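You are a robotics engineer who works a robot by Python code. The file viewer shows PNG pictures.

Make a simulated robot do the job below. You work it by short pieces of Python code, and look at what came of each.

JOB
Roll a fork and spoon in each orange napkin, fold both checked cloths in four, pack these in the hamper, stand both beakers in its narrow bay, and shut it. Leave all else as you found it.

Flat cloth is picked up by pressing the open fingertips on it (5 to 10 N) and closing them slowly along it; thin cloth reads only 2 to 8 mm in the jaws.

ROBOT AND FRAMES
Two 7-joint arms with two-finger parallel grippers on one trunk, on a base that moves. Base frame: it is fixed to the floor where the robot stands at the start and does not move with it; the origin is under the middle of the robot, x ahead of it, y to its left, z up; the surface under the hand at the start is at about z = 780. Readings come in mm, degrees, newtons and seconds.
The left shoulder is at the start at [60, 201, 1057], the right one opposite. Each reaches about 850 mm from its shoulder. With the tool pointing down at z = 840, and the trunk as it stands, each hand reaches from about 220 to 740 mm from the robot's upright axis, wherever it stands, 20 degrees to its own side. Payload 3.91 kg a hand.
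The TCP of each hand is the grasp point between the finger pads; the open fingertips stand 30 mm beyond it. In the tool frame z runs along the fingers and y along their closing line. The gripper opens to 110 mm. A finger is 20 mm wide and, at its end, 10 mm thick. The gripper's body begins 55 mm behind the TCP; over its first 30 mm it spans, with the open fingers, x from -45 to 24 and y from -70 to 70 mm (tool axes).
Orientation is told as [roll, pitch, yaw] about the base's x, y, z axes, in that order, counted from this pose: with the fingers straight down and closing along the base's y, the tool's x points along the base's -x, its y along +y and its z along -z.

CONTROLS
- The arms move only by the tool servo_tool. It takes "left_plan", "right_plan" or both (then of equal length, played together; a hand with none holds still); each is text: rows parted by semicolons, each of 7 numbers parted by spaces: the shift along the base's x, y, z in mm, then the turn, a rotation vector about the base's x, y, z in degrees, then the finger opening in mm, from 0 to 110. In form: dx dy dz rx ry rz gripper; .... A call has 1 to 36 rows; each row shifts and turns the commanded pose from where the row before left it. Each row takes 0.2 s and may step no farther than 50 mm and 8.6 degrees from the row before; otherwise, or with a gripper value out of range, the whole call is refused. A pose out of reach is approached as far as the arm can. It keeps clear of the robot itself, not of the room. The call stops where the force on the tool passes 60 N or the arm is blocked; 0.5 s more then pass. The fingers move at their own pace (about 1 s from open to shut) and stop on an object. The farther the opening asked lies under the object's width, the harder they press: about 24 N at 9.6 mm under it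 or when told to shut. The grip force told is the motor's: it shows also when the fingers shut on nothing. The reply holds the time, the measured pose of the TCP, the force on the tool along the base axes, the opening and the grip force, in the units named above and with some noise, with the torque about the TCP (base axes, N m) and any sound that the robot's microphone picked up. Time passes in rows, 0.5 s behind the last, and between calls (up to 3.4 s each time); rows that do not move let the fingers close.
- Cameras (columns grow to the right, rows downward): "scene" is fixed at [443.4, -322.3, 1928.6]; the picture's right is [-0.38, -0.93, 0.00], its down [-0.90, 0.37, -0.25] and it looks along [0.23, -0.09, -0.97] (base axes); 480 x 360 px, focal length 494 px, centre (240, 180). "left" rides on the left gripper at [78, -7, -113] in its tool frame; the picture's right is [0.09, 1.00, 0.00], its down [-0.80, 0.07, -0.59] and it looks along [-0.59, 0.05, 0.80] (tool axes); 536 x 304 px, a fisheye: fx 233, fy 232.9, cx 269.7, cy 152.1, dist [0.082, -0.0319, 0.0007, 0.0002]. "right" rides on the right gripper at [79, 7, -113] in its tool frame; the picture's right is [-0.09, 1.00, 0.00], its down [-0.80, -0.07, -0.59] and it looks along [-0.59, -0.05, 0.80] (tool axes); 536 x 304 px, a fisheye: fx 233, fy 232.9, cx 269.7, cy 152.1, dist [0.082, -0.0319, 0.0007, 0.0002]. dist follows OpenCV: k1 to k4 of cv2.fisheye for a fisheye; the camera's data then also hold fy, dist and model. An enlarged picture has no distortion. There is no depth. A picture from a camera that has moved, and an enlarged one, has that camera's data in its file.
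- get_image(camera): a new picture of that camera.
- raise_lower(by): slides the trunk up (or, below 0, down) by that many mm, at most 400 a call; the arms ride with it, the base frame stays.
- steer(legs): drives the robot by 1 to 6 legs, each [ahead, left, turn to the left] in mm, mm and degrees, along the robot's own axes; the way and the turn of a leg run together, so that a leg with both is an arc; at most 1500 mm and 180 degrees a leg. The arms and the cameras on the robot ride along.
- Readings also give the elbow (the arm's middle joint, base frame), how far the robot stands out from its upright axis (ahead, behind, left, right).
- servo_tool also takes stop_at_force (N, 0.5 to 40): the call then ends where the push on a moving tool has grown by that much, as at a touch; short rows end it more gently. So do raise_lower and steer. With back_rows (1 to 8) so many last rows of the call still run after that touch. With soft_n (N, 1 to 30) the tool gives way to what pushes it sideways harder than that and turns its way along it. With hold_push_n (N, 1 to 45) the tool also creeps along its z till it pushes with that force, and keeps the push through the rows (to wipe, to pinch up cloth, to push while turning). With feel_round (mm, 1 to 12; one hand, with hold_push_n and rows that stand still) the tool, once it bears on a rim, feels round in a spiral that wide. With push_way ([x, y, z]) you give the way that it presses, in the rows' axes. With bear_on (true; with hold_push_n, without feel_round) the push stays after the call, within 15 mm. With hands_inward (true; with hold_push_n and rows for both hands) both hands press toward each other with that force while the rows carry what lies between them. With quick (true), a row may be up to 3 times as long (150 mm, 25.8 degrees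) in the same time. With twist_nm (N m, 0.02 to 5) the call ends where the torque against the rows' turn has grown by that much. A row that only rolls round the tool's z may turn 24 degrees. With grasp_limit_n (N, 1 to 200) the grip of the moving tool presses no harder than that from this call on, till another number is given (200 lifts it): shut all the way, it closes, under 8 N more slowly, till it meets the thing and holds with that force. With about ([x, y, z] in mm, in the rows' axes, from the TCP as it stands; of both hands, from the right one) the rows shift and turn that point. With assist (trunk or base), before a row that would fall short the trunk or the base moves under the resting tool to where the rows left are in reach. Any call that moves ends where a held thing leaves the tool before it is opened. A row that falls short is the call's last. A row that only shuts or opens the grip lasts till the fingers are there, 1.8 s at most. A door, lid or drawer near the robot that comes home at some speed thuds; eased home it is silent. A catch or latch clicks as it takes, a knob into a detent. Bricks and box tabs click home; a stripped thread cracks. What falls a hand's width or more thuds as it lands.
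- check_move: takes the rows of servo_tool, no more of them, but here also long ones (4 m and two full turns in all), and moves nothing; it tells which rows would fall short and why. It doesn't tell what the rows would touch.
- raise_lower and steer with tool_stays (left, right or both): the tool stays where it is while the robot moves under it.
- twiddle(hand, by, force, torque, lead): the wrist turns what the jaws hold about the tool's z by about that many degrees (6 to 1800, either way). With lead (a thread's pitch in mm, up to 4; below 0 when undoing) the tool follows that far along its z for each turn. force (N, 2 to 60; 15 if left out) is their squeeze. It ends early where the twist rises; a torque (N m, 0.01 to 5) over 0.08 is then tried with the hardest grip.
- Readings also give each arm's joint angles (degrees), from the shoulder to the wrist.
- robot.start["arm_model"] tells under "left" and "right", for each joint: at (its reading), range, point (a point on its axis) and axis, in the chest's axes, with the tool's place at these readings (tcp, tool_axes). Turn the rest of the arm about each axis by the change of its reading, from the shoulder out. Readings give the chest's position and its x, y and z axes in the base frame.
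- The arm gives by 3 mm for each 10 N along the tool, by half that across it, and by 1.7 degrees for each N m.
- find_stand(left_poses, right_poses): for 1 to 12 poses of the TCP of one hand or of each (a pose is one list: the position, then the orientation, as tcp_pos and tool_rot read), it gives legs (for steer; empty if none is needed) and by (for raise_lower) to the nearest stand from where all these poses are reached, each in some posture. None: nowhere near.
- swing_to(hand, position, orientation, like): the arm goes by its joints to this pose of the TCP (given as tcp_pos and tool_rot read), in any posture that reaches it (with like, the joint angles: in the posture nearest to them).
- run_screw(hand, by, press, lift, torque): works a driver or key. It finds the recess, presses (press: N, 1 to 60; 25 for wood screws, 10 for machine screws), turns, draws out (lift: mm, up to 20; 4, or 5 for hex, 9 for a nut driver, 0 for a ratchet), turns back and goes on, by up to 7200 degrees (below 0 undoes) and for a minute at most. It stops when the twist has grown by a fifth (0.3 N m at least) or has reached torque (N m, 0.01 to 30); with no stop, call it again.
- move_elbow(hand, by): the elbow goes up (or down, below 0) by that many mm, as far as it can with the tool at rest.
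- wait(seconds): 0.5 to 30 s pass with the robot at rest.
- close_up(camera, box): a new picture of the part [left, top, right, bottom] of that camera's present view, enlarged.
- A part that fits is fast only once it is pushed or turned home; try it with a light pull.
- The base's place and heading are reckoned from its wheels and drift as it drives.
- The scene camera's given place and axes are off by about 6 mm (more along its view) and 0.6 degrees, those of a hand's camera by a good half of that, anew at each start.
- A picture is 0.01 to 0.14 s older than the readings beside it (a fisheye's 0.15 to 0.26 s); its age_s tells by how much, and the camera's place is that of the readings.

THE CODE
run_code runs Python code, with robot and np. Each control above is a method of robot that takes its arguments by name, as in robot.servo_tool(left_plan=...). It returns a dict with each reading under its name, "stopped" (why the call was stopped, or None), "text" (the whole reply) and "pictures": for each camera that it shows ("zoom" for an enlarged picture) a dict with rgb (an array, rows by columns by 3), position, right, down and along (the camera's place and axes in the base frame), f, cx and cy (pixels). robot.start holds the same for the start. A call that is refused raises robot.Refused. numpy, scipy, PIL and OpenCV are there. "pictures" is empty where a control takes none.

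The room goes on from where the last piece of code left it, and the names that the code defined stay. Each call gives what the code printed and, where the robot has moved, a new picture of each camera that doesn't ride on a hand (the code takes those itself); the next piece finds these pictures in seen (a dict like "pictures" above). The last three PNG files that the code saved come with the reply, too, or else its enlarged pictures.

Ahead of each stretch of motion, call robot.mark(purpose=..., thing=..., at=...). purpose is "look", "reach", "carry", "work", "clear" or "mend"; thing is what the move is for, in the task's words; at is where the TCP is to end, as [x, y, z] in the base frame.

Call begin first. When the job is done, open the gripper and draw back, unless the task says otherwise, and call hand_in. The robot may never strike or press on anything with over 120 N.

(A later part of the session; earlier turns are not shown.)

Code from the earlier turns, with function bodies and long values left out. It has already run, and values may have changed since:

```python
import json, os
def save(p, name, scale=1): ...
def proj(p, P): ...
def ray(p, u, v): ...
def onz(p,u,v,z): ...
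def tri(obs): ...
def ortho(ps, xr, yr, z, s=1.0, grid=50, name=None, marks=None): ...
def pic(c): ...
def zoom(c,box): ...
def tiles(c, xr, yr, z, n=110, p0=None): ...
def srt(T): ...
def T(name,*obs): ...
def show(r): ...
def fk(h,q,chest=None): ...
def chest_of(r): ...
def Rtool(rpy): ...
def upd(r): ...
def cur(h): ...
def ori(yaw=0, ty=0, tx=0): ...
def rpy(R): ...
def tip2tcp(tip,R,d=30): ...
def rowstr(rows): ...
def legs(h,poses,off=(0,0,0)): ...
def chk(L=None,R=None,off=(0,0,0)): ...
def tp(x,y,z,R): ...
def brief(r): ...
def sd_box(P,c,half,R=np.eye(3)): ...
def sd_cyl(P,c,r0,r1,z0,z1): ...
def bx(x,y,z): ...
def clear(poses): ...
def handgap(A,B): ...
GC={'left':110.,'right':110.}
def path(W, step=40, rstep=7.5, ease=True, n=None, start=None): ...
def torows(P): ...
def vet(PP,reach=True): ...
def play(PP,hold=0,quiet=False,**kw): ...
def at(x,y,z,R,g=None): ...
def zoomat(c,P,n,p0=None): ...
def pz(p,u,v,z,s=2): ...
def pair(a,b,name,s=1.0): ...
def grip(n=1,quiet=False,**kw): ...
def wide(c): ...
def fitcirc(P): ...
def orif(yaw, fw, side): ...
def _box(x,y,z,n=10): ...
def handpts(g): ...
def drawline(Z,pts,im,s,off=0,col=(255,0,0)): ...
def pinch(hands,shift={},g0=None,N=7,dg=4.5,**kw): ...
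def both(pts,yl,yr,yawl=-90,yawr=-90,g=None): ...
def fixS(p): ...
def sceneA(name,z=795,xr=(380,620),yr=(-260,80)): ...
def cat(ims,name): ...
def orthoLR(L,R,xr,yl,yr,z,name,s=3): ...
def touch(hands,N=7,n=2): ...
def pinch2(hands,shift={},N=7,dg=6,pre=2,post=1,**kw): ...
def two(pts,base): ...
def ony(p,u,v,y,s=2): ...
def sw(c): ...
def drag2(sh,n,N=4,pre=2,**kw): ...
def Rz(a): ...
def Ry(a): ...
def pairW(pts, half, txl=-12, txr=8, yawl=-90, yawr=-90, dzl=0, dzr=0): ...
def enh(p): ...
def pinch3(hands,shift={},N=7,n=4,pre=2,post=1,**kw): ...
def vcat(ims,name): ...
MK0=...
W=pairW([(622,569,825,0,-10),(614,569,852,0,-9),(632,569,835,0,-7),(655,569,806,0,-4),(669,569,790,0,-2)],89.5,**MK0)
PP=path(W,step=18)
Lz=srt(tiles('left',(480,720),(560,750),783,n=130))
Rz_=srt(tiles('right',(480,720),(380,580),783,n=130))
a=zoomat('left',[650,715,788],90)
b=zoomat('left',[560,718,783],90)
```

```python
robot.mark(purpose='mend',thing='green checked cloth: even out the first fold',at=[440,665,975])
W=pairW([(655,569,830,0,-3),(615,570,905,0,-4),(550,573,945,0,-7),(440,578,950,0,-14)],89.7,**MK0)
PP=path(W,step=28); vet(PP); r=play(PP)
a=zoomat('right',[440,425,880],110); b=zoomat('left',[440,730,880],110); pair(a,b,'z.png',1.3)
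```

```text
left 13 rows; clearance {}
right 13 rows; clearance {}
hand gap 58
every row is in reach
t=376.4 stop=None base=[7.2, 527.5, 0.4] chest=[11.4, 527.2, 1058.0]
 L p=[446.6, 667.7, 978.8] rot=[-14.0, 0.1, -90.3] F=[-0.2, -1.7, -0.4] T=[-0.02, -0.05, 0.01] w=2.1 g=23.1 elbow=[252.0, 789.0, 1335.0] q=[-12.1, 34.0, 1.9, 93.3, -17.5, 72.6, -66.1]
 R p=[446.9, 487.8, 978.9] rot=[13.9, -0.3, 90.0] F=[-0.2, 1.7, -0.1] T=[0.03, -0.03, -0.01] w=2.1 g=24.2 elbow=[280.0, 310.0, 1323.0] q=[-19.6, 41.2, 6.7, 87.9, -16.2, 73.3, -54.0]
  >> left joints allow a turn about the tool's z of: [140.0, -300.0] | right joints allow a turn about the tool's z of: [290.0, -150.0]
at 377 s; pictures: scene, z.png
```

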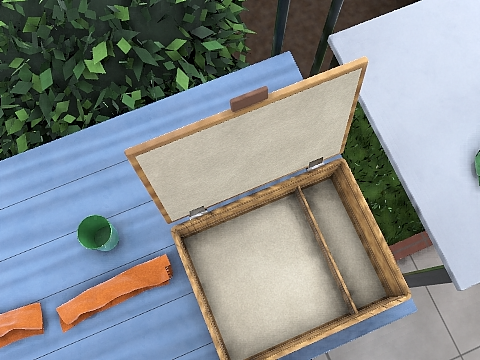

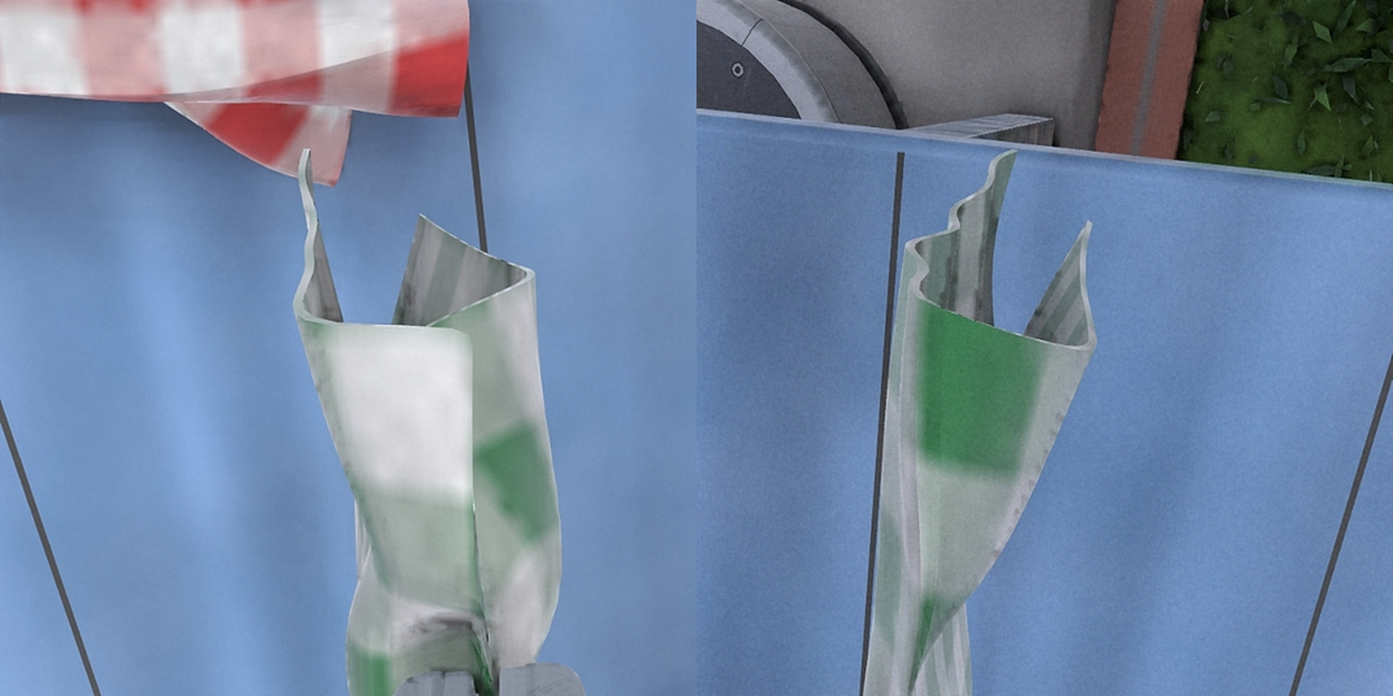

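```python
robot.mark(purpose='work',thing='green checked cloth: lay down the first fold',at=[467,672,820])
W=pairW([(560,580,956,0,-4),(655,582,952,0,8)],89.7,**MK0)
PP=path(W,step=30); vet(PP)
W=pairW([(642,582,936,0,13),(610,582,909,0,17),(566,582,870,0,20),(521,582,828,0,21),(490,582,802,0,22),(477,582,792,0,22)],89.7,**MK0)
PP2=path(W,step=22,start={h:PP[h][-1] for h in PP})
PA={h:PP[h]+PP2[h][1:] for h in PP}; vet(PA); r=play(PA)
Lz=srt(tiles('left',(440,680),(580,760),783,n=130))
Rz_=srt(tiles('right',(440,680),(390,590),783,n=130))
orthoLR(Lz,Rz_,(440,680),(580,760),(380,570),782,'b.png',s=2.6)
a=zoomat('right',[490,440,788],90); b=zoomat('right',[600,435,783],85); pair(a,b,'z.png',1.2)
```

```text
left 8 rows; clearance {}
right 8 rows; clearance {}
hand gap 59
every row is in reach
left 21 rows; clearance {}
right 21 rows; clearance {}
hand gap 59
every row is in reach
t=381.7 stop=None base=[7.2, 527.5, 0.4] chest=[11.2, 527.2, 1058.6]
 L p=[466.0, 671.5, 819.9] rot=[21.8, -0.2, -90.0] F=[-1.0, -1.1, -0.2] T=[-0.01, -0.12, 0.02] w=2.1 g=22.5 elbow=[286.0, 654.0, 1306.0] q=[-35.6, 52.5, -34.7, 119.5, -38.5, -4.5, -38.5]
 R p=[466.1, 492.2, 819.9] rot=[-21.5, 0.4, 90.0] F=[-0.1, 1.5, 0.2] T=[-0.03, 0.03, -0.02] w=2.1 g=24.0 elbow=[266.0, 464.0, 1297.0] q=[-46.9, 58.5, -28.6, 112.3, -45.6, 5.9, -15.6]
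  >> left joints allow a turn about the tool's z of: [80.0, -340.0] | right joints allow a turn about the tool's z of: [280.0, -180.0]
at 382 s; pictures: scene, b.png, z.png
```

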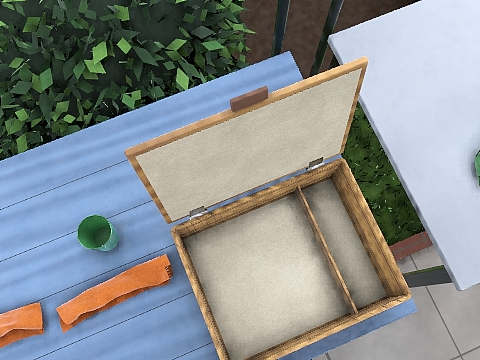

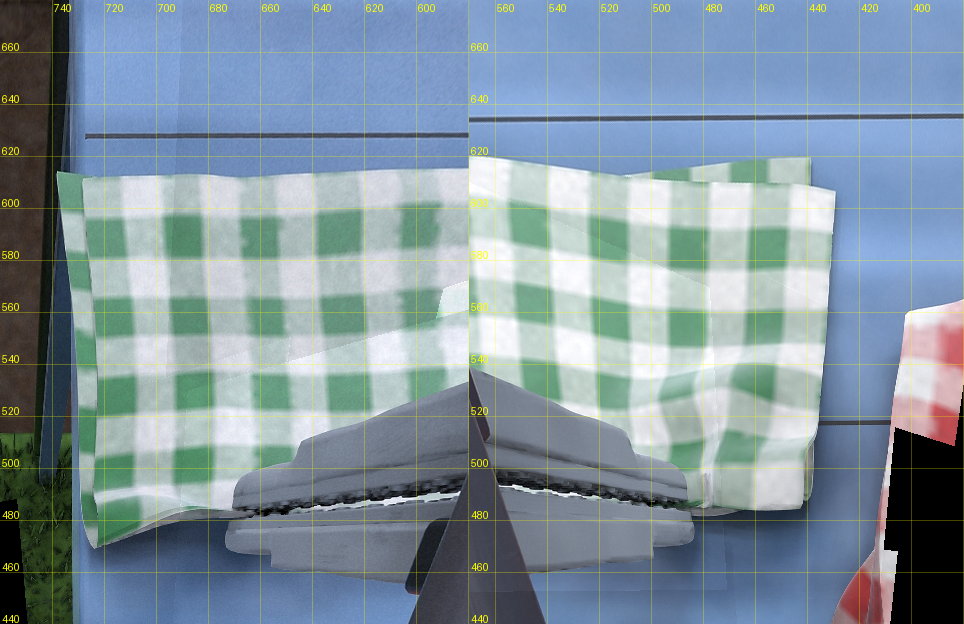

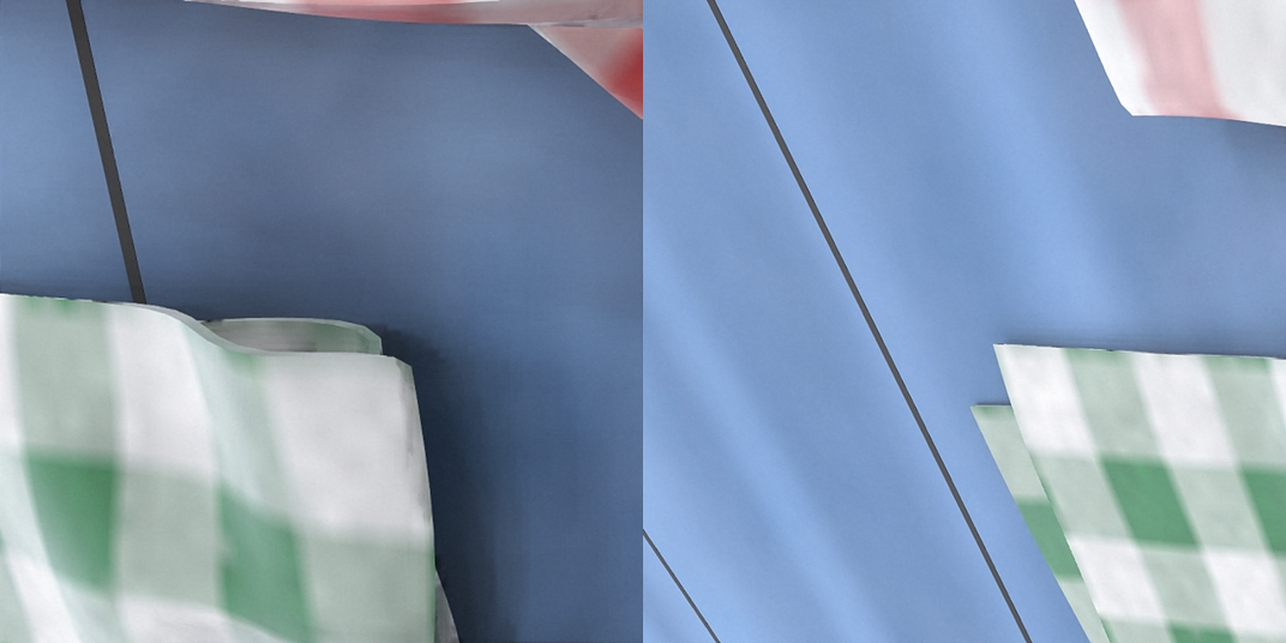

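```python
robot.mark(purpose='clear',thing='green checked cloth',at=[450,672,840])
r=grip(1,quiet=True,left=14,right=14)
robot.mark(purpose='reach',thing='middle of the once-folded green cloth',at=[600,582,880])
W={'left':[at(463,671.7,799,ori(-90,20),18),at(462,668,832,ori(-100,11),24),at(555,640,855,ori(-145,2),32),at(600,582,848,ori(-180,-1),38)],
   'right':[at(463,492.3,799,ori(90,20),18),at(452,496,832,ori(80,13),24),at(468,535,855,ori(35,8),32),at(500,582,848,ori(0,8),38)]}
PP=path(W,step=30,rstep=8.2); vet(PP); print([round(handgap([a],[b])) for a,b in zip(PP['left'],PP['right'])])
```

```text
left 14 rows; clearance {}
right 14 rows; clearance {}
hand gap 12
every row is in reach
[60, 60, 56, 53, 49, 43, 39, 37, 35, 33, 28, 23, 20, 13, 12]
at 383 s; pictures: scene
```

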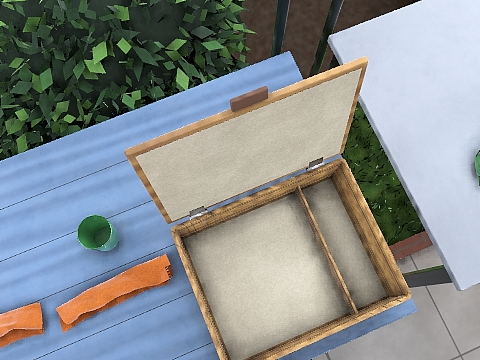

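```python
r=play(PP)
Lz=srt(tiles('left',(440,650),(410,760),783,n=130))
Rz_=srt(tiles('right',(440,650),(410,760),783,n=130))
ortho(Lz,(530,650),(410,760),782,3,grid=20,name='_a.png'); ortho(Rz_,(435,555),(410,760),782,3,grid=20,name='_b.png')
vcat(['_a.png','_b.png'],'b.png'); os.remove('_a.png'); os.remove('_b.png')
L=pic('left'); R=pic('right'); pair(L,R,'lr.png',1.4)
```

```text
t=387.3 stop=None base=[7.2, 527.5, 0.4] chest=[11.8, 527.4, 1058.6]
 L p=[600.2, 582.3, 878.0] rot=[0.1, -1.0, -180.0] F=[-0.3, 0.1, -0.3] T=[-0.02, -0.05, 0.01] w=38.1 g=0.0 elbow=[371.0, 753.0, 1207.0] q=[-5.6, 64.2, 20.4, 63.3, -40.9, 67.5, -143.6]
 R p=[495.9, 581.2, 878.0] rot=[-0.2, -7.8, 0.2] F=[0.0, 0.3, 0.1] T=[-0.06, 0.0, -0.01] w=38.1 g=0.1 elbow=[270.0, 462.0, 1295.0] q=[-46.0, 58.7, -21.5, 87.2, -4.5, 40.6, 36.0]
  >> left joints allow a turn about the tool's z of: [30.0, -160.0] | right joints allow a turn about the tool's z of: [150.0, -160.0]
at 387 s; pictures: scene, b.png, lr.png
```

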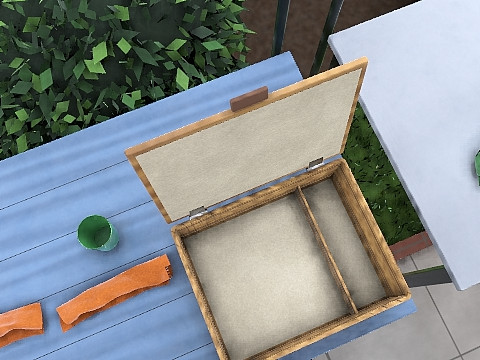

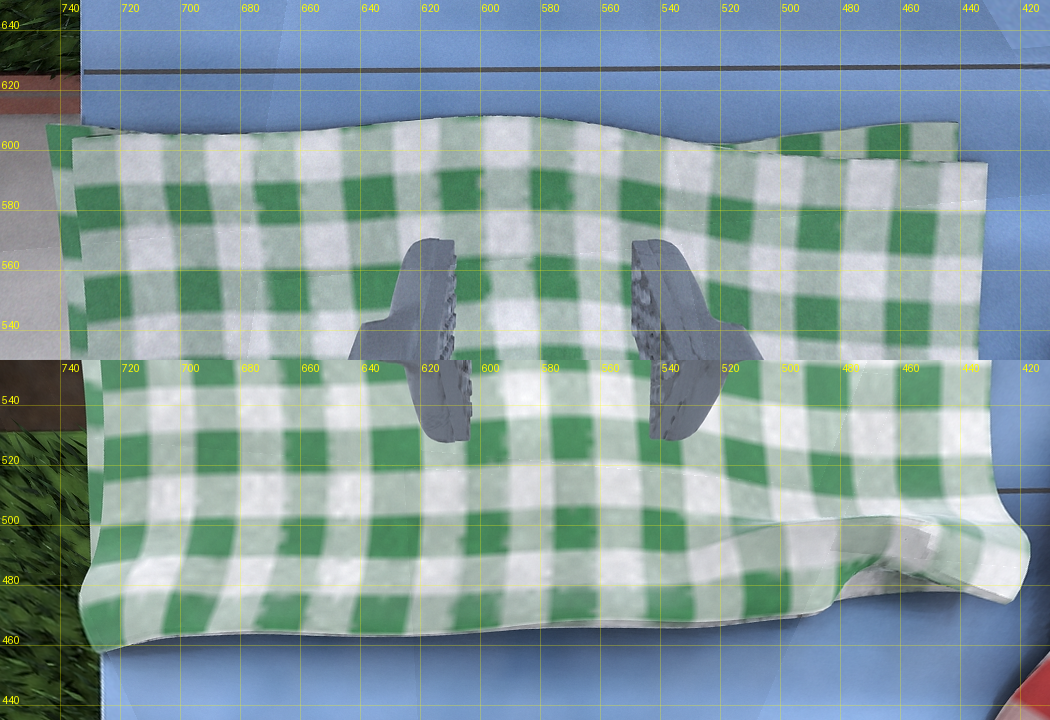

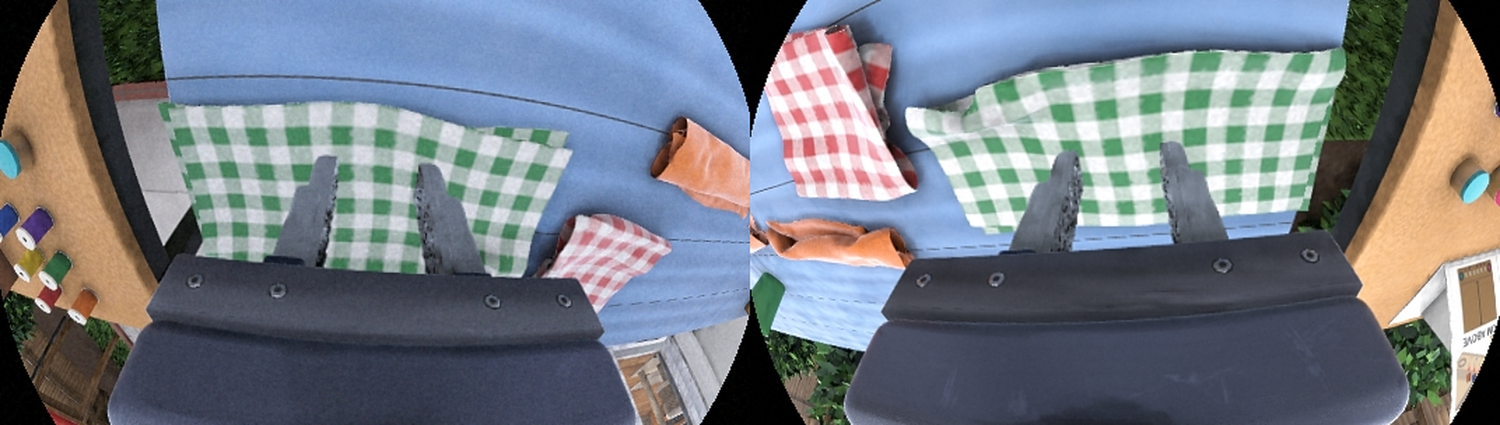

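```python
ZA=zoomat('right',[485,465,795],90); ZB=zoomat('left',[485,455,795],70); pair(ZA,ZB,'z.png',1.3); print(ZA['position'],ZB['position'])
```

```text
[402.8 588.6 979.7] [681.1 590.1 989.7]
at 387 s; pictures: z.png
```

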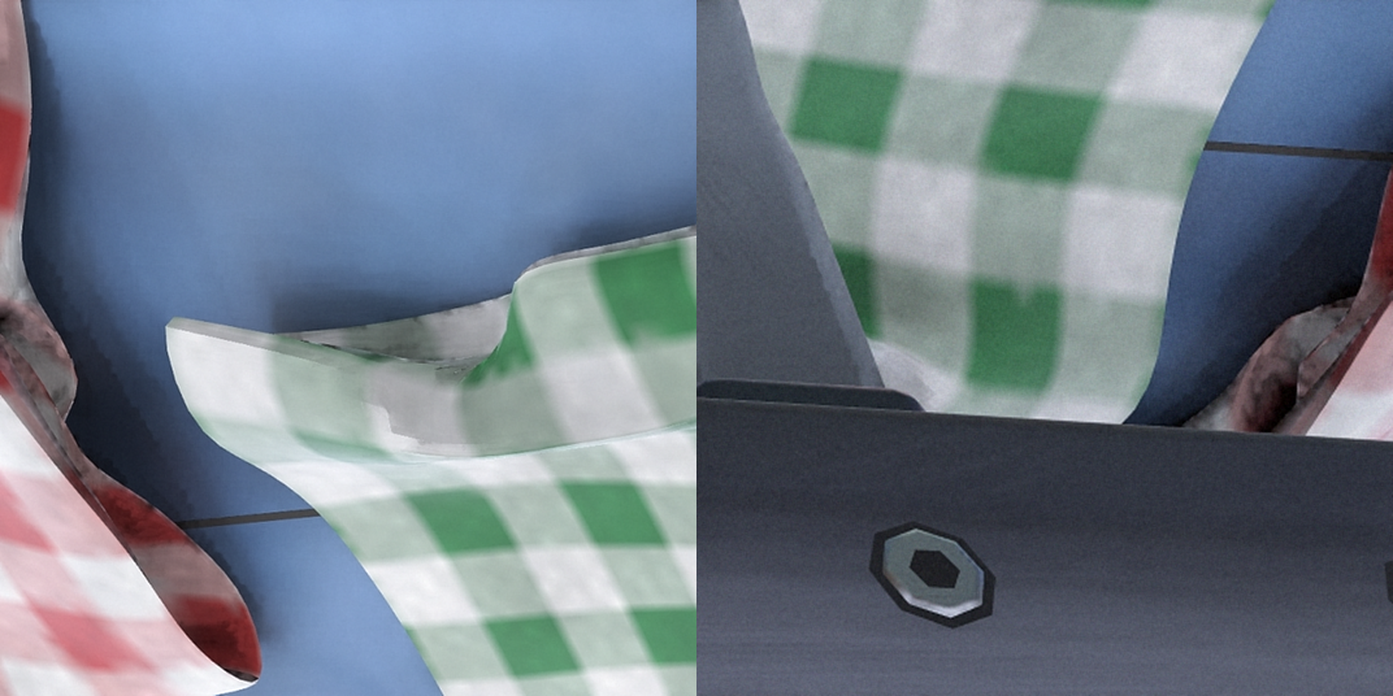

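```python
W={'left':[at(599,585,812,ori(-180,-1),38),at(599,585,783.4,ori(-180,-1),38)],'right':[at(501,585,812,ori(0,9),38),at(501,585,785,ori(0,9),38)]}
PP=path(W,step=20); vet(PP); r=play(PP,quiet=True)
r=pinch3(['left','right'],N=12,n=4,pre=3)
L=wide('left'); R=wide('right'); pair(L,R,'lr.png',1.0)
a=zoomat('left',[610,585,790],90); b=zoomat('right',[480,585,790],110); pair(a,b,'z.png',1.0)
```

```text
left 5 rows; clearance {}
right 5 rows; clearance {}
hand gap 12
every row is in reach
t=397.7 stop=None base=[7.2, 527.5, 0.4] chest=[10.4, 527.3, 1058.7]
 L p=[599.9, 584.1, 812.6] rot=[0.1, -0.6, -179.9] F=[-0.1, -0.8, 11.8] T=[0.0, -0.04, 0.01] w=2.7 g=8.7 elbow=[385.0, 749.0, 1173.0] q=[-4.0, 70.4, 18.2, 63.2, -43.1, 60.6, -142.9]
 R p=[498.4, 585.2, 812.9] rot=[0.3, -9.1, 0.1] F=[-0.4, 0.5, 12.0] T=[-0.09, 0.04, -0.02] w=2.4 g=9.2 elbow=[294.0, 484.0, 1257.0] q=[-43.9, 66.9, -21.0, 86.7, -4.2, 31.5, 36.9]
  >> left joints allow a turn about the tool's z of: [30.0, -160.0] | right joints allow a turn about the tool's z of: [150.0, -160.0]
at 398 s; pictures: scene, lr.png, z.png
```

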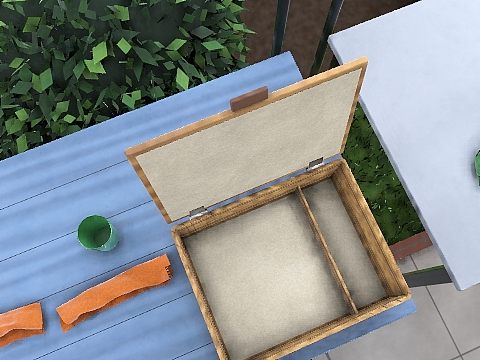

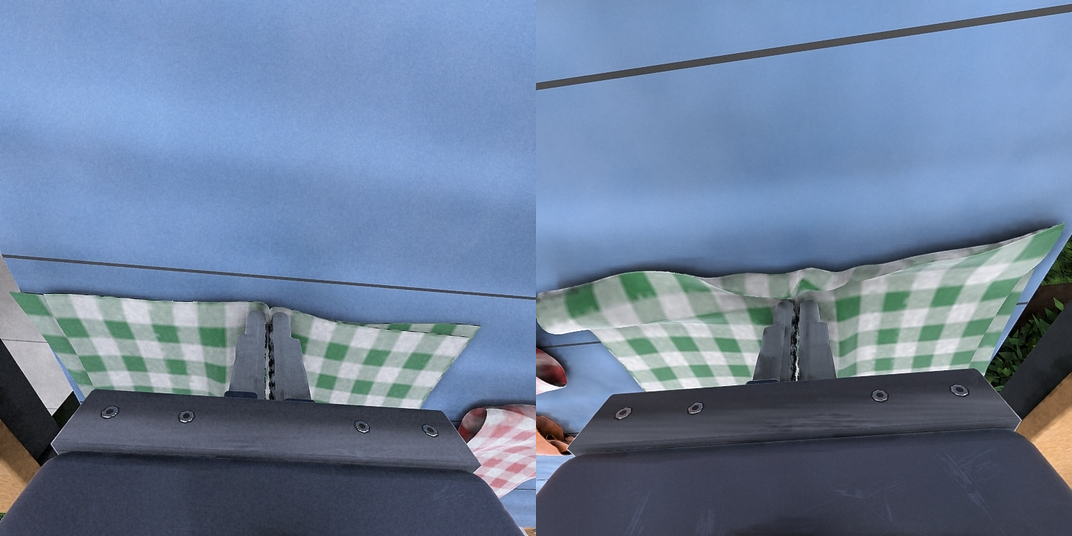

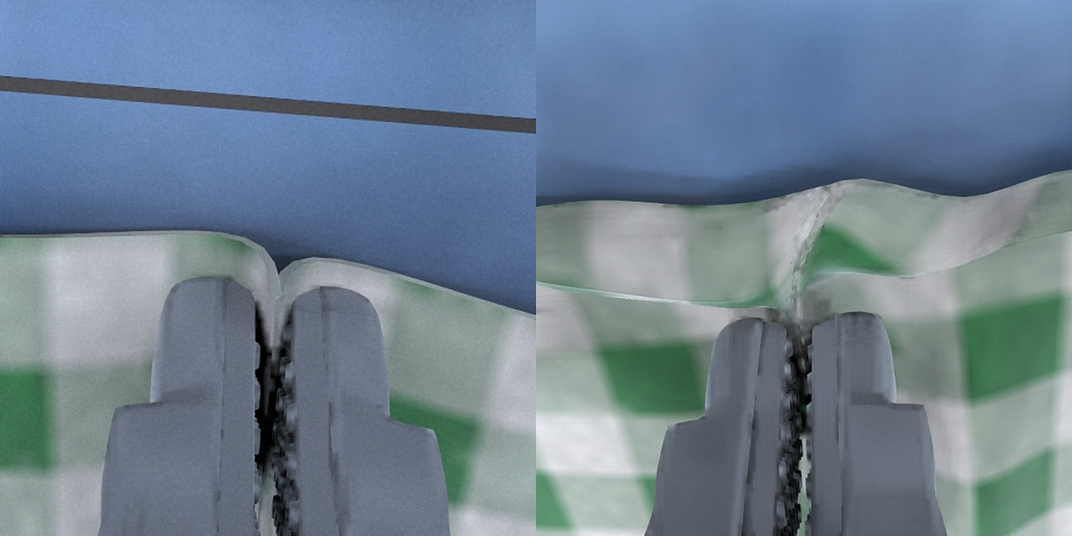

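```python
Lz=srt(tiles('left',(440,650),(410,760),783,n=130))
Rz_=srt(tiles('right',(440,650),(410,760),783,n=130))
ortho(Lz,(530,650),(410,760),782,3,grid=20,name='_a.png'); ortho(Rz_,(435,555),(410,760),782,3,grid=20,name='_b.png')
vcat(['_a.png','_b.png'],'b.png'); os.remove('_a.png'); os.remove('_b.png')
```

```text
at 398 s; pictures: b.png
```

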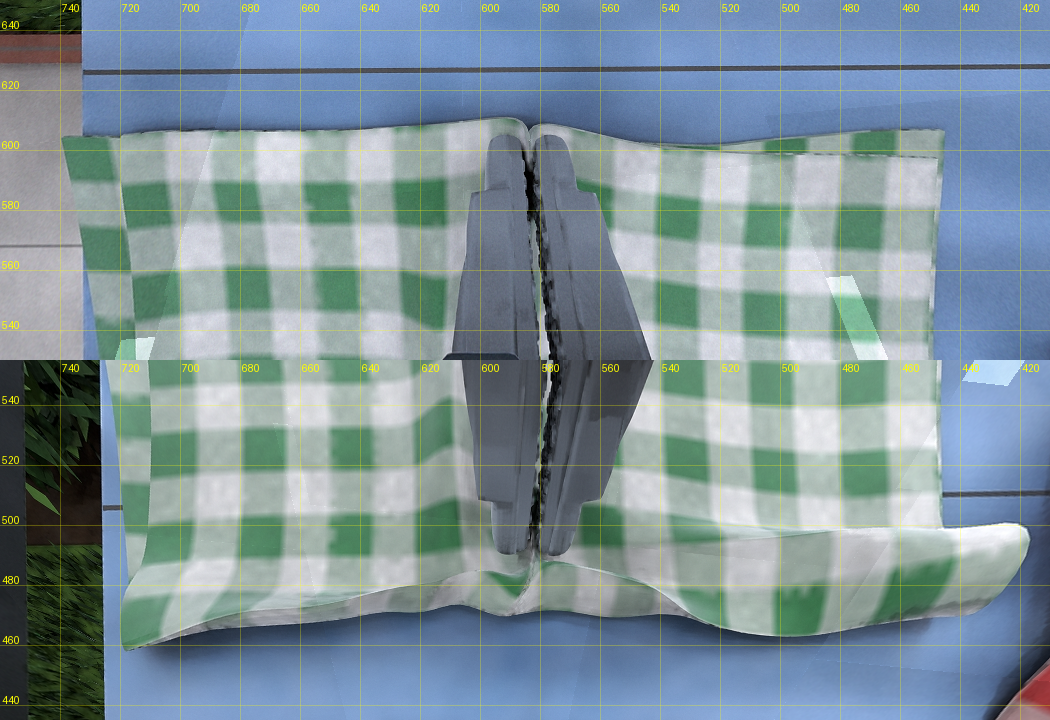

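```python
robot.mark(purpose='mend',thing='green checked cloth: get both layers at the crease',at=[498,585,858])
# un-pinch with the far hand (still pressing lightly), then ease it off the cloth and wide
rows=[[0]*6+[g] for g in (10,19,28,37)]
r=upd(robot.servo_tool(left_plan=rowstr(rows),hold_push_n=5)); GC['left']=37; brief(r)
W={'left':[at(598,585,790,ori(-180,-1),42),at(594,585,792,ori(-180,-2),64)],'right':[at(502,585,800,ori(0,9),0),at(504,585,830,ori(0,9),0)]}
PP=path(W,step=10); vet(PP); r=play(PP)
L=wide('left'); R=wide('right'); pair(L,R,'lr.png',1.0)
a=zoomat('left',[605,585,795],120); b=zoomat('right',[480,585,820],140); pair(a,b,'z.png',1.0)
```

```text
t=400.1 stop=None base=[7.2, 527.5, 0.4] chest=[10.8, 527.4, 1058.6]
 L p=[599.4, 584.6, 812.9] rot=[-0.2, -0.9, -179.9] F=[-1.1, 0.6, 4.4] T=[0.05, -0.06, -0.01] w=36.6 g=0.0 elbow=[385.0, 748.0, 1174.0] q=[-4.2, 70.3, 18.1, 63.2, -43.1, 61.0, -142.8]
 R p=[498.5, 585.2, 812.9] rot=[0.3, -9.1, 0.1] F=[-0.6, 0.2, 12.0] T=[-0.09, 0.04, -0.02] w=2.4 g=9.3 elbow=[293.0, 484.0, 1257.0] q=[-43.9, 66.9, -21.0, 86.7, -4.2, 31.5, 36.9]
  >> left joints allow a turn about the tool's z of: [30.0, -150.0]
left 6 rows; clearance {}
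right 6 rows; clearance {}
hand gap 10
every row is in reach
t=401.8 stop=None base=[7.2, 527.5, 0.4] chest=[11.8, 527.5, 1058.6]
 L p=[595.2, 585.1, 819.9] rot=[0.0, -1.7, 180.0] F=[-0.3, -0.3, 0.1] T=[0.03, -0.04, 0.03] w=63.9 g=0.0 elbow=[383.0, 751.0, 1179.0] q=[-4.1, 69.2, 18.5, 64.1, -42.4, 62.0, -143.0]
 R p=[498.6, 584.6, 854.2] rot=[-0.3, -8.9, -0.3] F=[0.0, 0.5, -0.1] T=[-0.08, 0.0, -0.01] w=2.4 g=8.7 elbow=[277.0, 474.0, 1282.0] q=[-45.9, 61.9, -21.9, 87.0, -4.4, 36.9, 37.2]
  >> left joints allow a turn about the tool's z of: [30.0, -90.0] | right joints allow a turn about the tool's z of: [140.0, -160.0]
at 402 s; pictures: scene, lr.png, z.png
```

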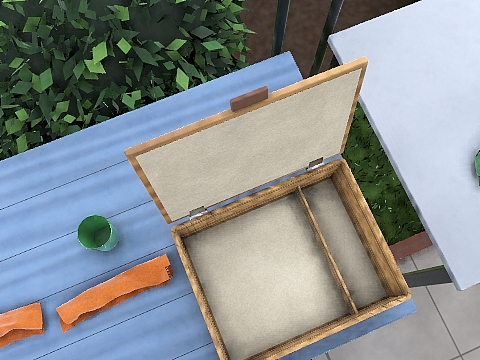

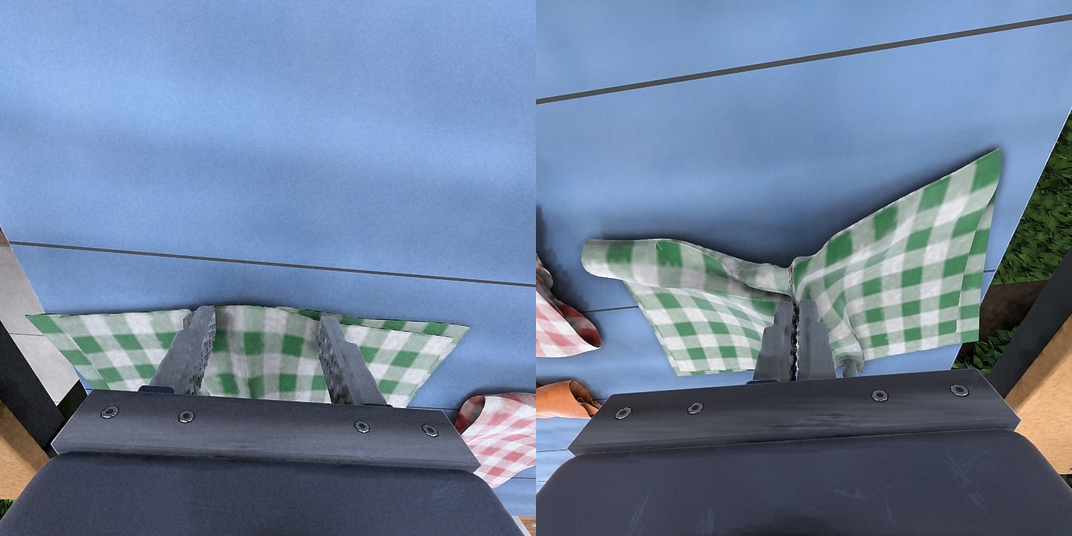

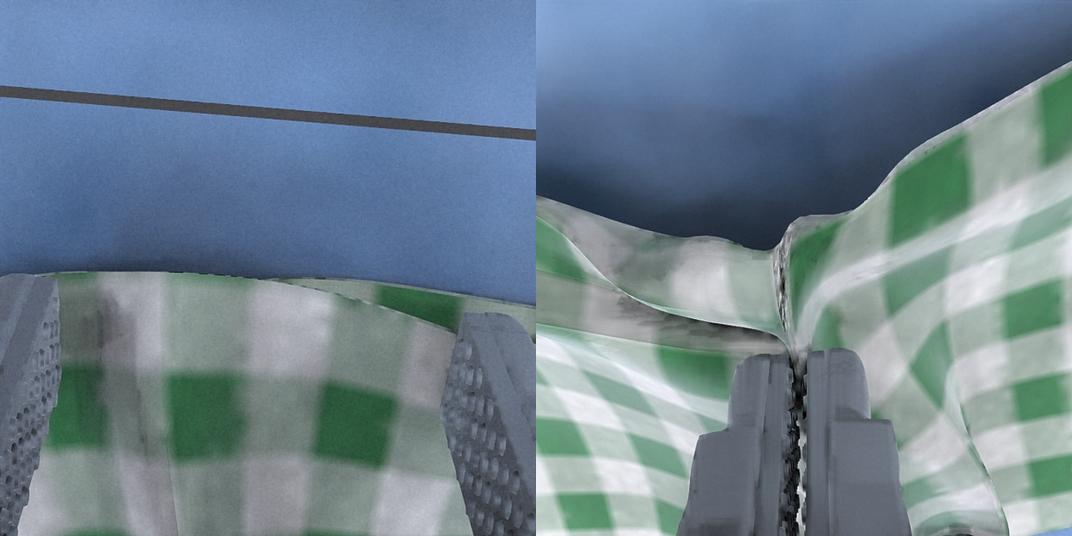

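```python
Lz=srt(tiles('left',(440,650),(410,760),783,n=130))
Rz_=srt(tiles('right',(440,650),(410,760),783,n=130))
ortho(Lz,(520,650),(410,760),782,3,grid=20,name='_a.png'); ortho(Rz_,(435,620),(410,760),782,3,grid=20,name='_b.png')
vcat(['_a.png','_b.png'],'b.png'); os.remove('_a.png'); os.remove('_b.png')
```

```text
at 402 s; pictures: b.png
```

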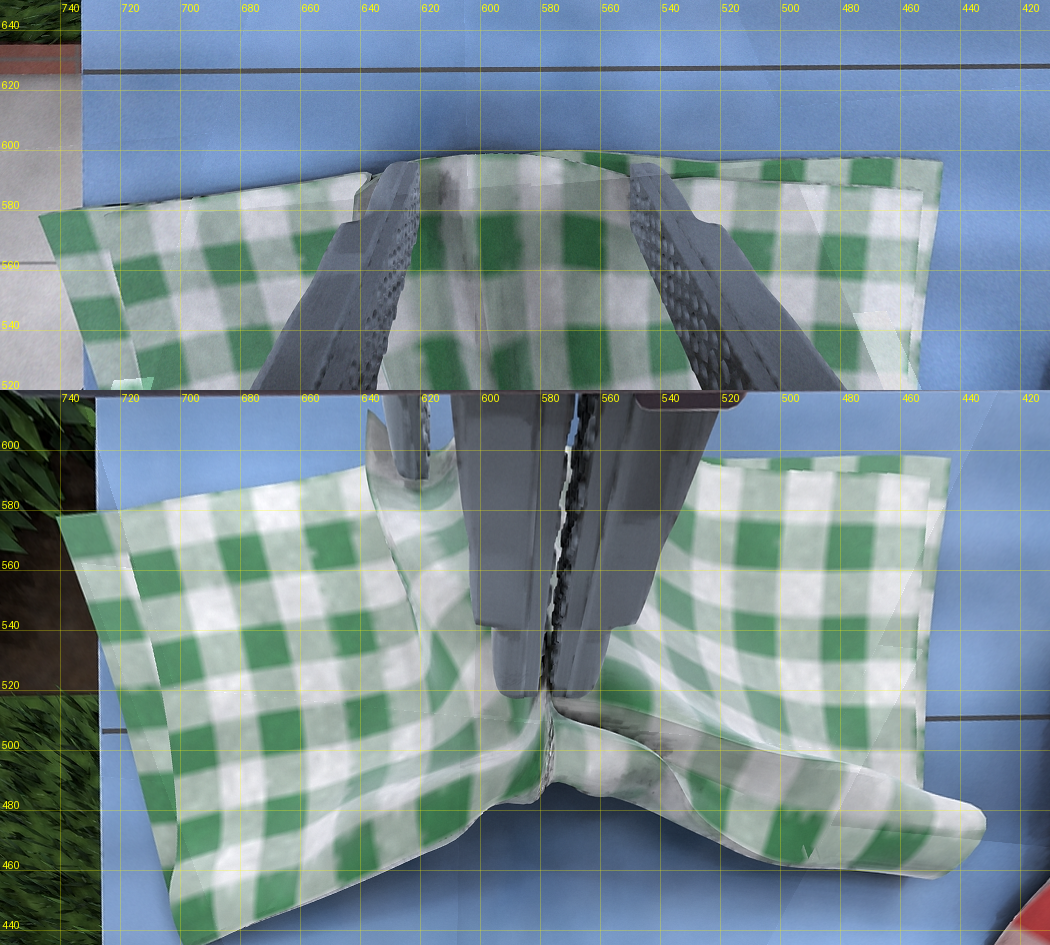

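```python
robot.mark(purpose='mend',thing='green checked cloth: set it down to smooth it',at=[476,585,820])
W={'left':[at(596,587,822,ori(-180,-2),56),at(594,600,835,ori(-180,-1),40)],'right':[at(491,585,815,ori(0,7),0),at(479,585,789,ori(0,5),0)]}
PP=path(W,step=12); vet(PP); r=play(PP,quiet=True)
r=grip(1,quiet=True,right=22)
W={'left':[at(580,650,845,ori(-180,0),32),at(560,680,830,ori(-180,0),30)],'right':[at(479,583,832,ori(0,4),26),at(540,492,835,ori(0,0),30)]}
W['left'].insert(0,at(592,610,842,ori(-180,-1),36)); W['right'].insert(1,at(500,545,848,ori(0,2),28))
PP=path(W,step=24); vet(PP); r=play(PP)
Lz=srt(tiles('left',(420,650),(410,760),783,n=130))
Rz_=srt(tiles('right',(420,650),(410,760),783,n=130))
ortho(Lz,(420,630),(410,760),782,2.6,grid=20,name='_a.png'); ortho(Rz_,(420,630),(410,760),782,2.6,grid=20,name='_b.png')
vcat(['_a.png','_b.png'],'b.png'); os.remove('_a.png'); os.remove('_b.png')
```

```text
left 7 rows; clearance {}
right 7 rows; clearance {}
hand gap 9
every row is in reach
left 8 rows; clearance {}
right 8 rows; clearance {}
hand gap 8
every row is in reach
t=406.5 stop=None base=[7.2, 527.5, 0.4] chest=[11.8, 527.4, 1058.6]
 L p=[560.4, 680.6, 860.0] rot=[0.1, 0.0, -180.0] F=[-0.4, -0.5, -0.3] T=[0.06, -0.07, 0.01] w=29.1 g=0.0 elbow=[339.0, 824.0, 1237.0] q=[5.6, 53.9, 18.6, 81.6, -43.0, 56.8, -146.7]
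 R p=[540.0, 491.7, 864.7] rot=[0.0, 0.1, 0.1] F=[0.1, 0.5, 0.2] T=[-0.08, 0.02, 0.0] w=30.3 g=0.0 elbow=[319.0, 401.0, 1275.0] q=[-29.9, 58.3, -18.5, 80.7, -4.2, 49.2, 22.2]
  >> left joints allow a turn about the tool's z of: [30.0, -360.0] | right joints allow a turn about the tool's z of: [190.0, -230.0]
at 407 s; pictures: scene, b.png
```

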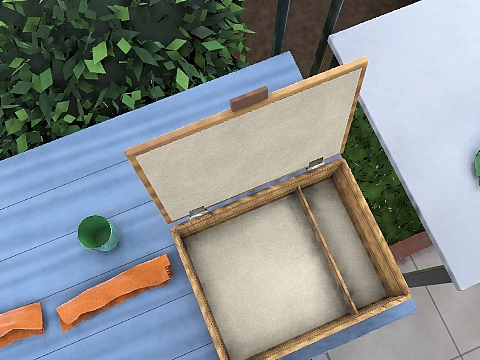

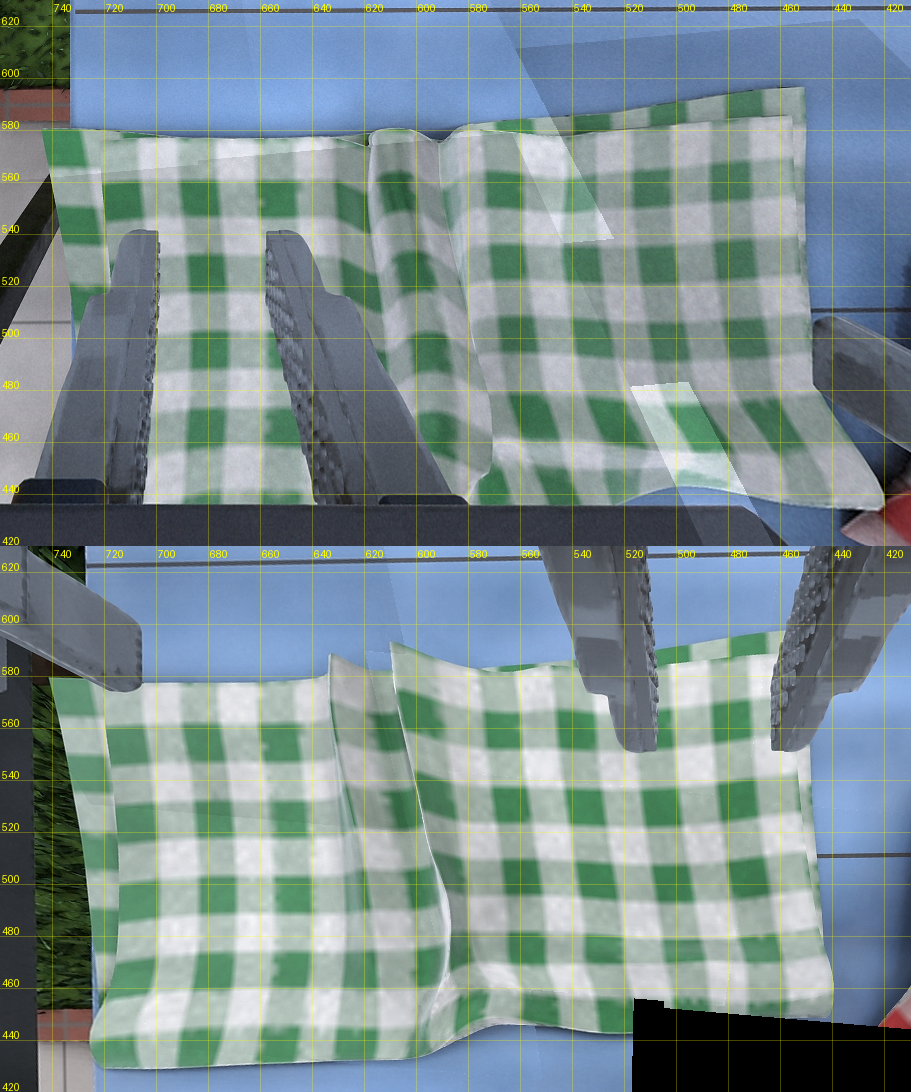

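```python
robot.mark(purpose='mend',thing='green checked cloth: smooth out the wrinkles',at=[535,696,813])
W={'left':[at(550,672,805,ori(-180,0),30),at(550,672,783.3,ori(-180,0),30)],'right':[at(552,500,805,ori(0,0),30),at(552,500,783.3,ori(0,0),30)]}
PP=path(W,step=18); vet(PP); r=play(PP,quiet=True)
r=drag2({'left':(-14,25,0),'right':(-14,-16,0)},4,N=4)
Lz=srt(tiles('left',(420,650),(410,760),783,n=130))
Rz_=srt(tiles('right',(420,650),(410,760),783,n=130))
ortho(Lz,(490,630),(410,760),782,2.6,grid=20,name='_a.png'); ortho(Rz_,(410,630),(410,760),782,2.6,grid=20,name='_b.png')
vcat(['_a.png','_b.png'],'b.png'); os.remove('_a.png'); os.remove('_b.png')
```

```text
left 5 rows; clearance {}
right 5 rows; clearance {}
hand gap 42
every row is in reach
t=409.5 stop=None base=[7.2, 527.5, 0.4] chest=[11.5, 527.4, 1058.6]
 L p=[536.7, 694.6, 812.6] rot=[0.1, -0.1, 179.8] F=[0.7, -2.4, 4.7] T=[0.04, -0.14, 0.0] w=28.8 g=0.0 elbow=[344.0, 832.0, 1224.0] q=[8.0, 55.7, 15.9, 87.6, -46.5, 48.7, -144.5]
 R p=[539.0, 486.0, 812.6] rot=[0.3, -0.5, 0.2] F=[1.2, 2.6, 4.1] T=[-0.14, -0.02, 0.02] w=29.4 g=0.0 elbow=[339.0, 406.0, 1248.0] q=[-27.3, 63.5, -18.0, 81.5, -4.2, 42.0, 21.5]
  >> left joints allow a turn about the tool's z of: [30.0, -360.0] | right joints allow a turn about the tool's z of: [190.0, -230.0]
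at 410 s; pictures: scene, b.png
```

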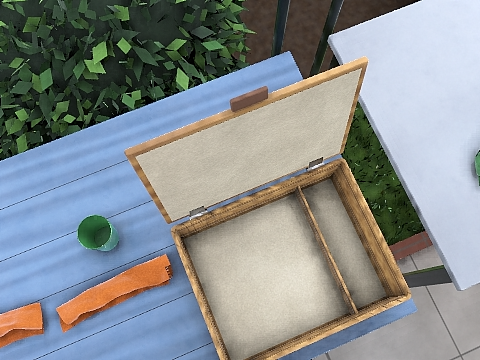

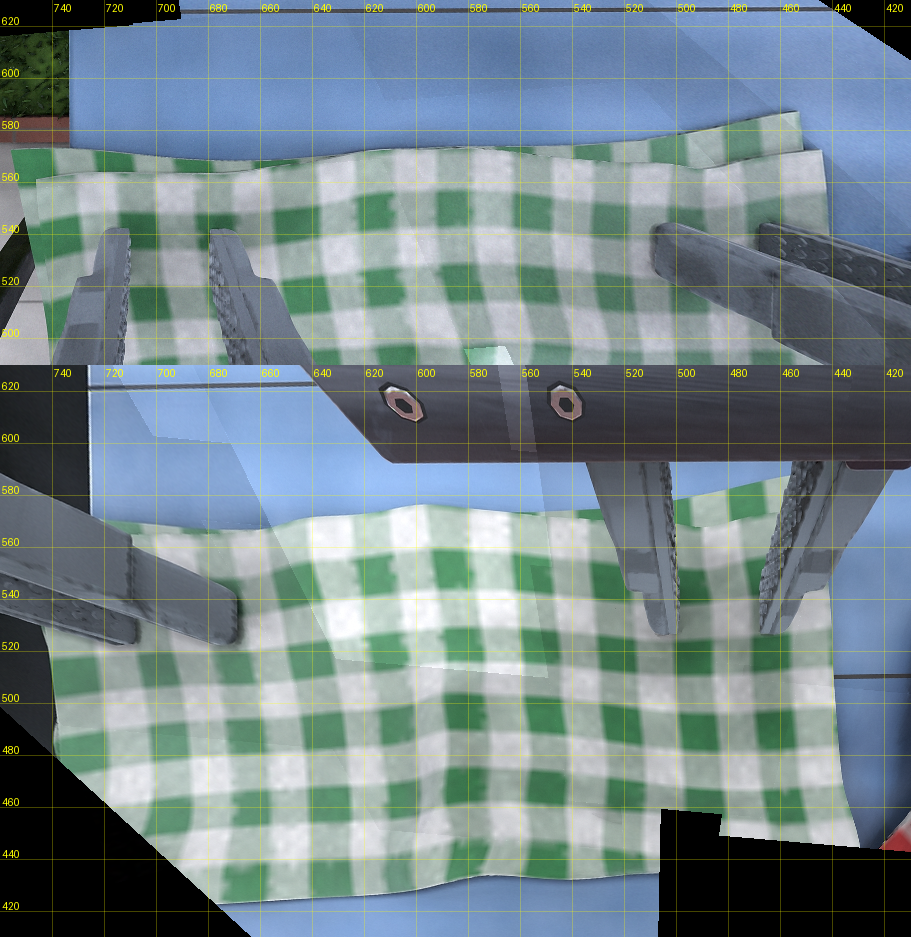

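```python
robot.mark(purpose='reach',thing='middle of the once-folded green cloth',at=[555,598,813])
W={'left':[at(540,688,803,ori(-180,-1),36),at(556,630,815,ori(-182,-3),44),at(554,598,802,ori(-176,-4),44),at(554,598,783.9,ori(-176,-4),44)],
   'right':[at(530,490,803,ori(0,0),36),at(445,540,815,ori(2,1),44),at(438,589,804,ori(4,1.5),44),at(438,589,783.6,ori(4,1.5),44)]}
for h in W: W[h][-3]=(W[h][-3][0],W[h][-3][1],44)
PP=path(W,step=22); vet(PP); print([round(handgap([a],[b])) for a,b in zip(PP['left'],PP['right'])])
```

```text
left 10 rows; clearance {}
right 10 rows; clearance {}
hand gap 15
every row is in reach
[79, 75, 58, 39, 30, 45, 39, 22, 20, 15, 15]
at 410 s; pictures: scene
```

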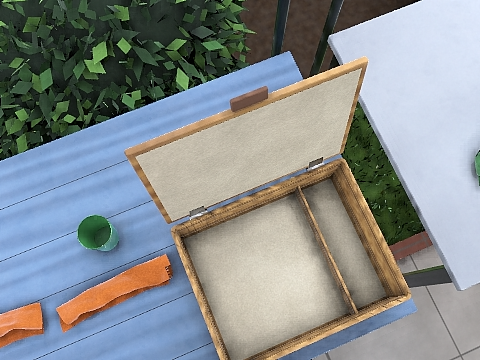

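```python
W2={h:W[h][:3] for h in W}
PP=path(W2,step=22); r=play(PP)
Lz=srt(tiles('left',(500,620),(430,760),783,n=130))
Rz_=srt(tiles('right',(400,520),(430,760),783,n=130))
ortho(Lz,(500,600),(420,770),782,3,grid=20,name='_a.png'); ortho(Rz_,(400,500),(420,770),784,3,grid=20,name='_b.png')
vcat(['_a.png','_b.png'],'b.png'); os.remove('_a.png'); os.remove('_b.png')
```

```text
t=411.9 stop=None base=[7.2, 527.5, 0.4] chest=[11.7, 527.5, 1058.6]
 L p=[554.6, 599.7, 830.3] rot=[-0.3, -4.3, -176.3] F=[-0.2, 0.0, 0.1] T=[0.0, -0.03, 0.02] w=43.2 g=0.0 elbow=[369.0, 769.0, 1207.0] q=[-2.8, 63.2, 17.9, 74.8, -41.0, 60.1, -137.2]
 R p=[436.9, 587.4, 832.0] rot=[-0.2, -1.0, 3.4] F=[0.1, 0.3, 0.2] T=[-0.05, 0.01, 0.0] w=42.9 g=0.0 elbow=[277.0, 471.0, 1283.0] q=[-45.5, 61.4, -17.3, 93.5, -3.0, 37.4, 34.9]
  >> left joints allow a turn about the tool's z of: [40.0, -160.0] | right joints allow a turn about the tool's z of: [170.0, -250.0]
at 412 s; pictures: scene, b.png
```

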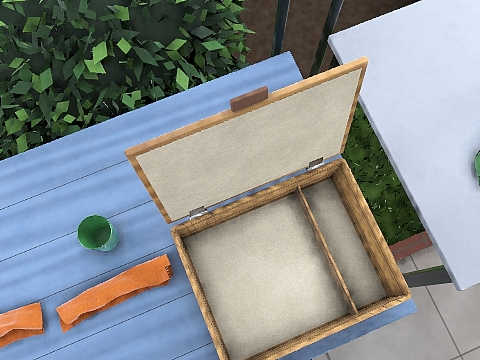

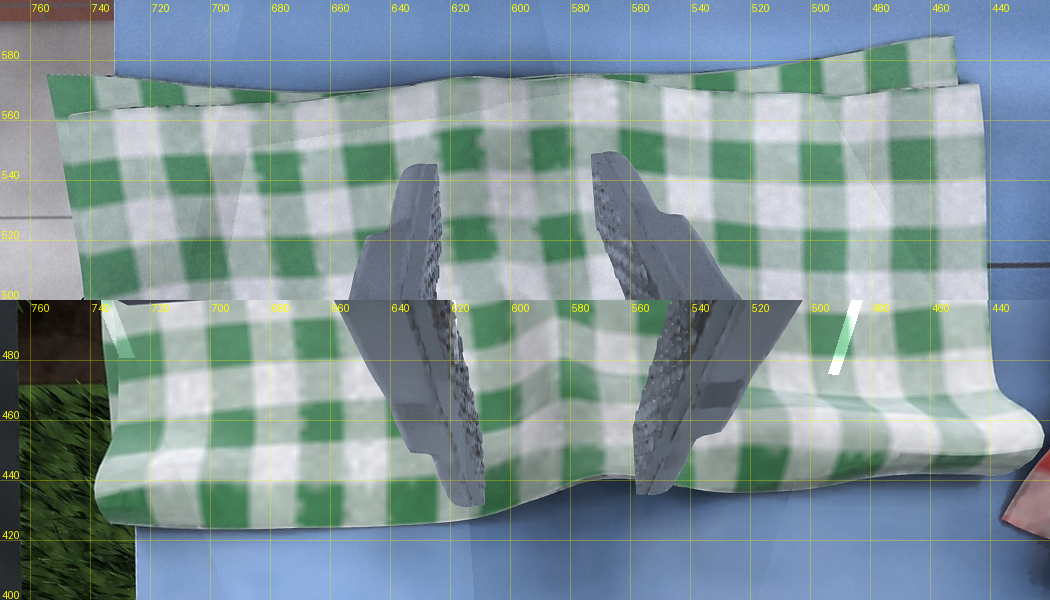

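```python
PP=path({'left':[at(555,598,783.9,ori(-176,-4),44)],'right':[at(440,589,783.6,ori(4,1.5),44)]},step=12); r=play(PP,quiet=True)
r=pinch3(['left','right'],N=6,n=7,pre=2)
L=wide('left'); R=wide('right'); pair(L,R,'lr.png',1.0)
a=zoomat('left',[570,598,790],90); b=zoomat('right',[435,589,790],110); pair(a,b,'z.png',1.0)
Lz=srt(tiles('left',(500,620),(430,760),783,n=130))
Rz_=srt(tiles('right',(400,520),(430,760),783,n=130))
ortho(Lz,(500,600),(420,770),782,3,grid=20,name='_a.png'); ortho(Rz_,(400,500),(420,770),784,3,grid=20,name='_b.png')
vcat(['_a.png','_b.png'],'b.png'); os.remove('_a.png'); os.remove('_b.png')
```

```text
t=426.6 stop=None base=[7.2, 527.5, 0.4] chest=[11.1, 527.3, 1058.6]
 L p=[557.9, 597.0, 813.2] rot=[0.1, -3.5, -175.9] F=[0.0, -0.7, 5.6] T=[-0.03, -0.11, 0.01] w=3.0 g=5.4 elbow=[374.0, 766.0, 1197.0] q=[-2.6, 65.3, 17.3, 74.1, -41.8, 57.7, -136.6]
 R p=[439.3, 588.8, 811.8] rot=[-0.2, -1.7, 4.5] F=[-0.4, -0.2, 6.6] T=[-0.09, -0.07, -0.02] w=3.9 g=22.3 elbow=[285.0, 478.0, 1270.0] q=[-44.8, 64.2, -17.1, 92.8, -3.5, 34.5, 34.3]
  >> left joints allow a turn about the tool's z of: [40.0, -160.0] | right joints allow a turn about the tool's z of: [180.0, -250.0]
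at 427 s; pictures: scene, lr.png, z.png, b.png
```

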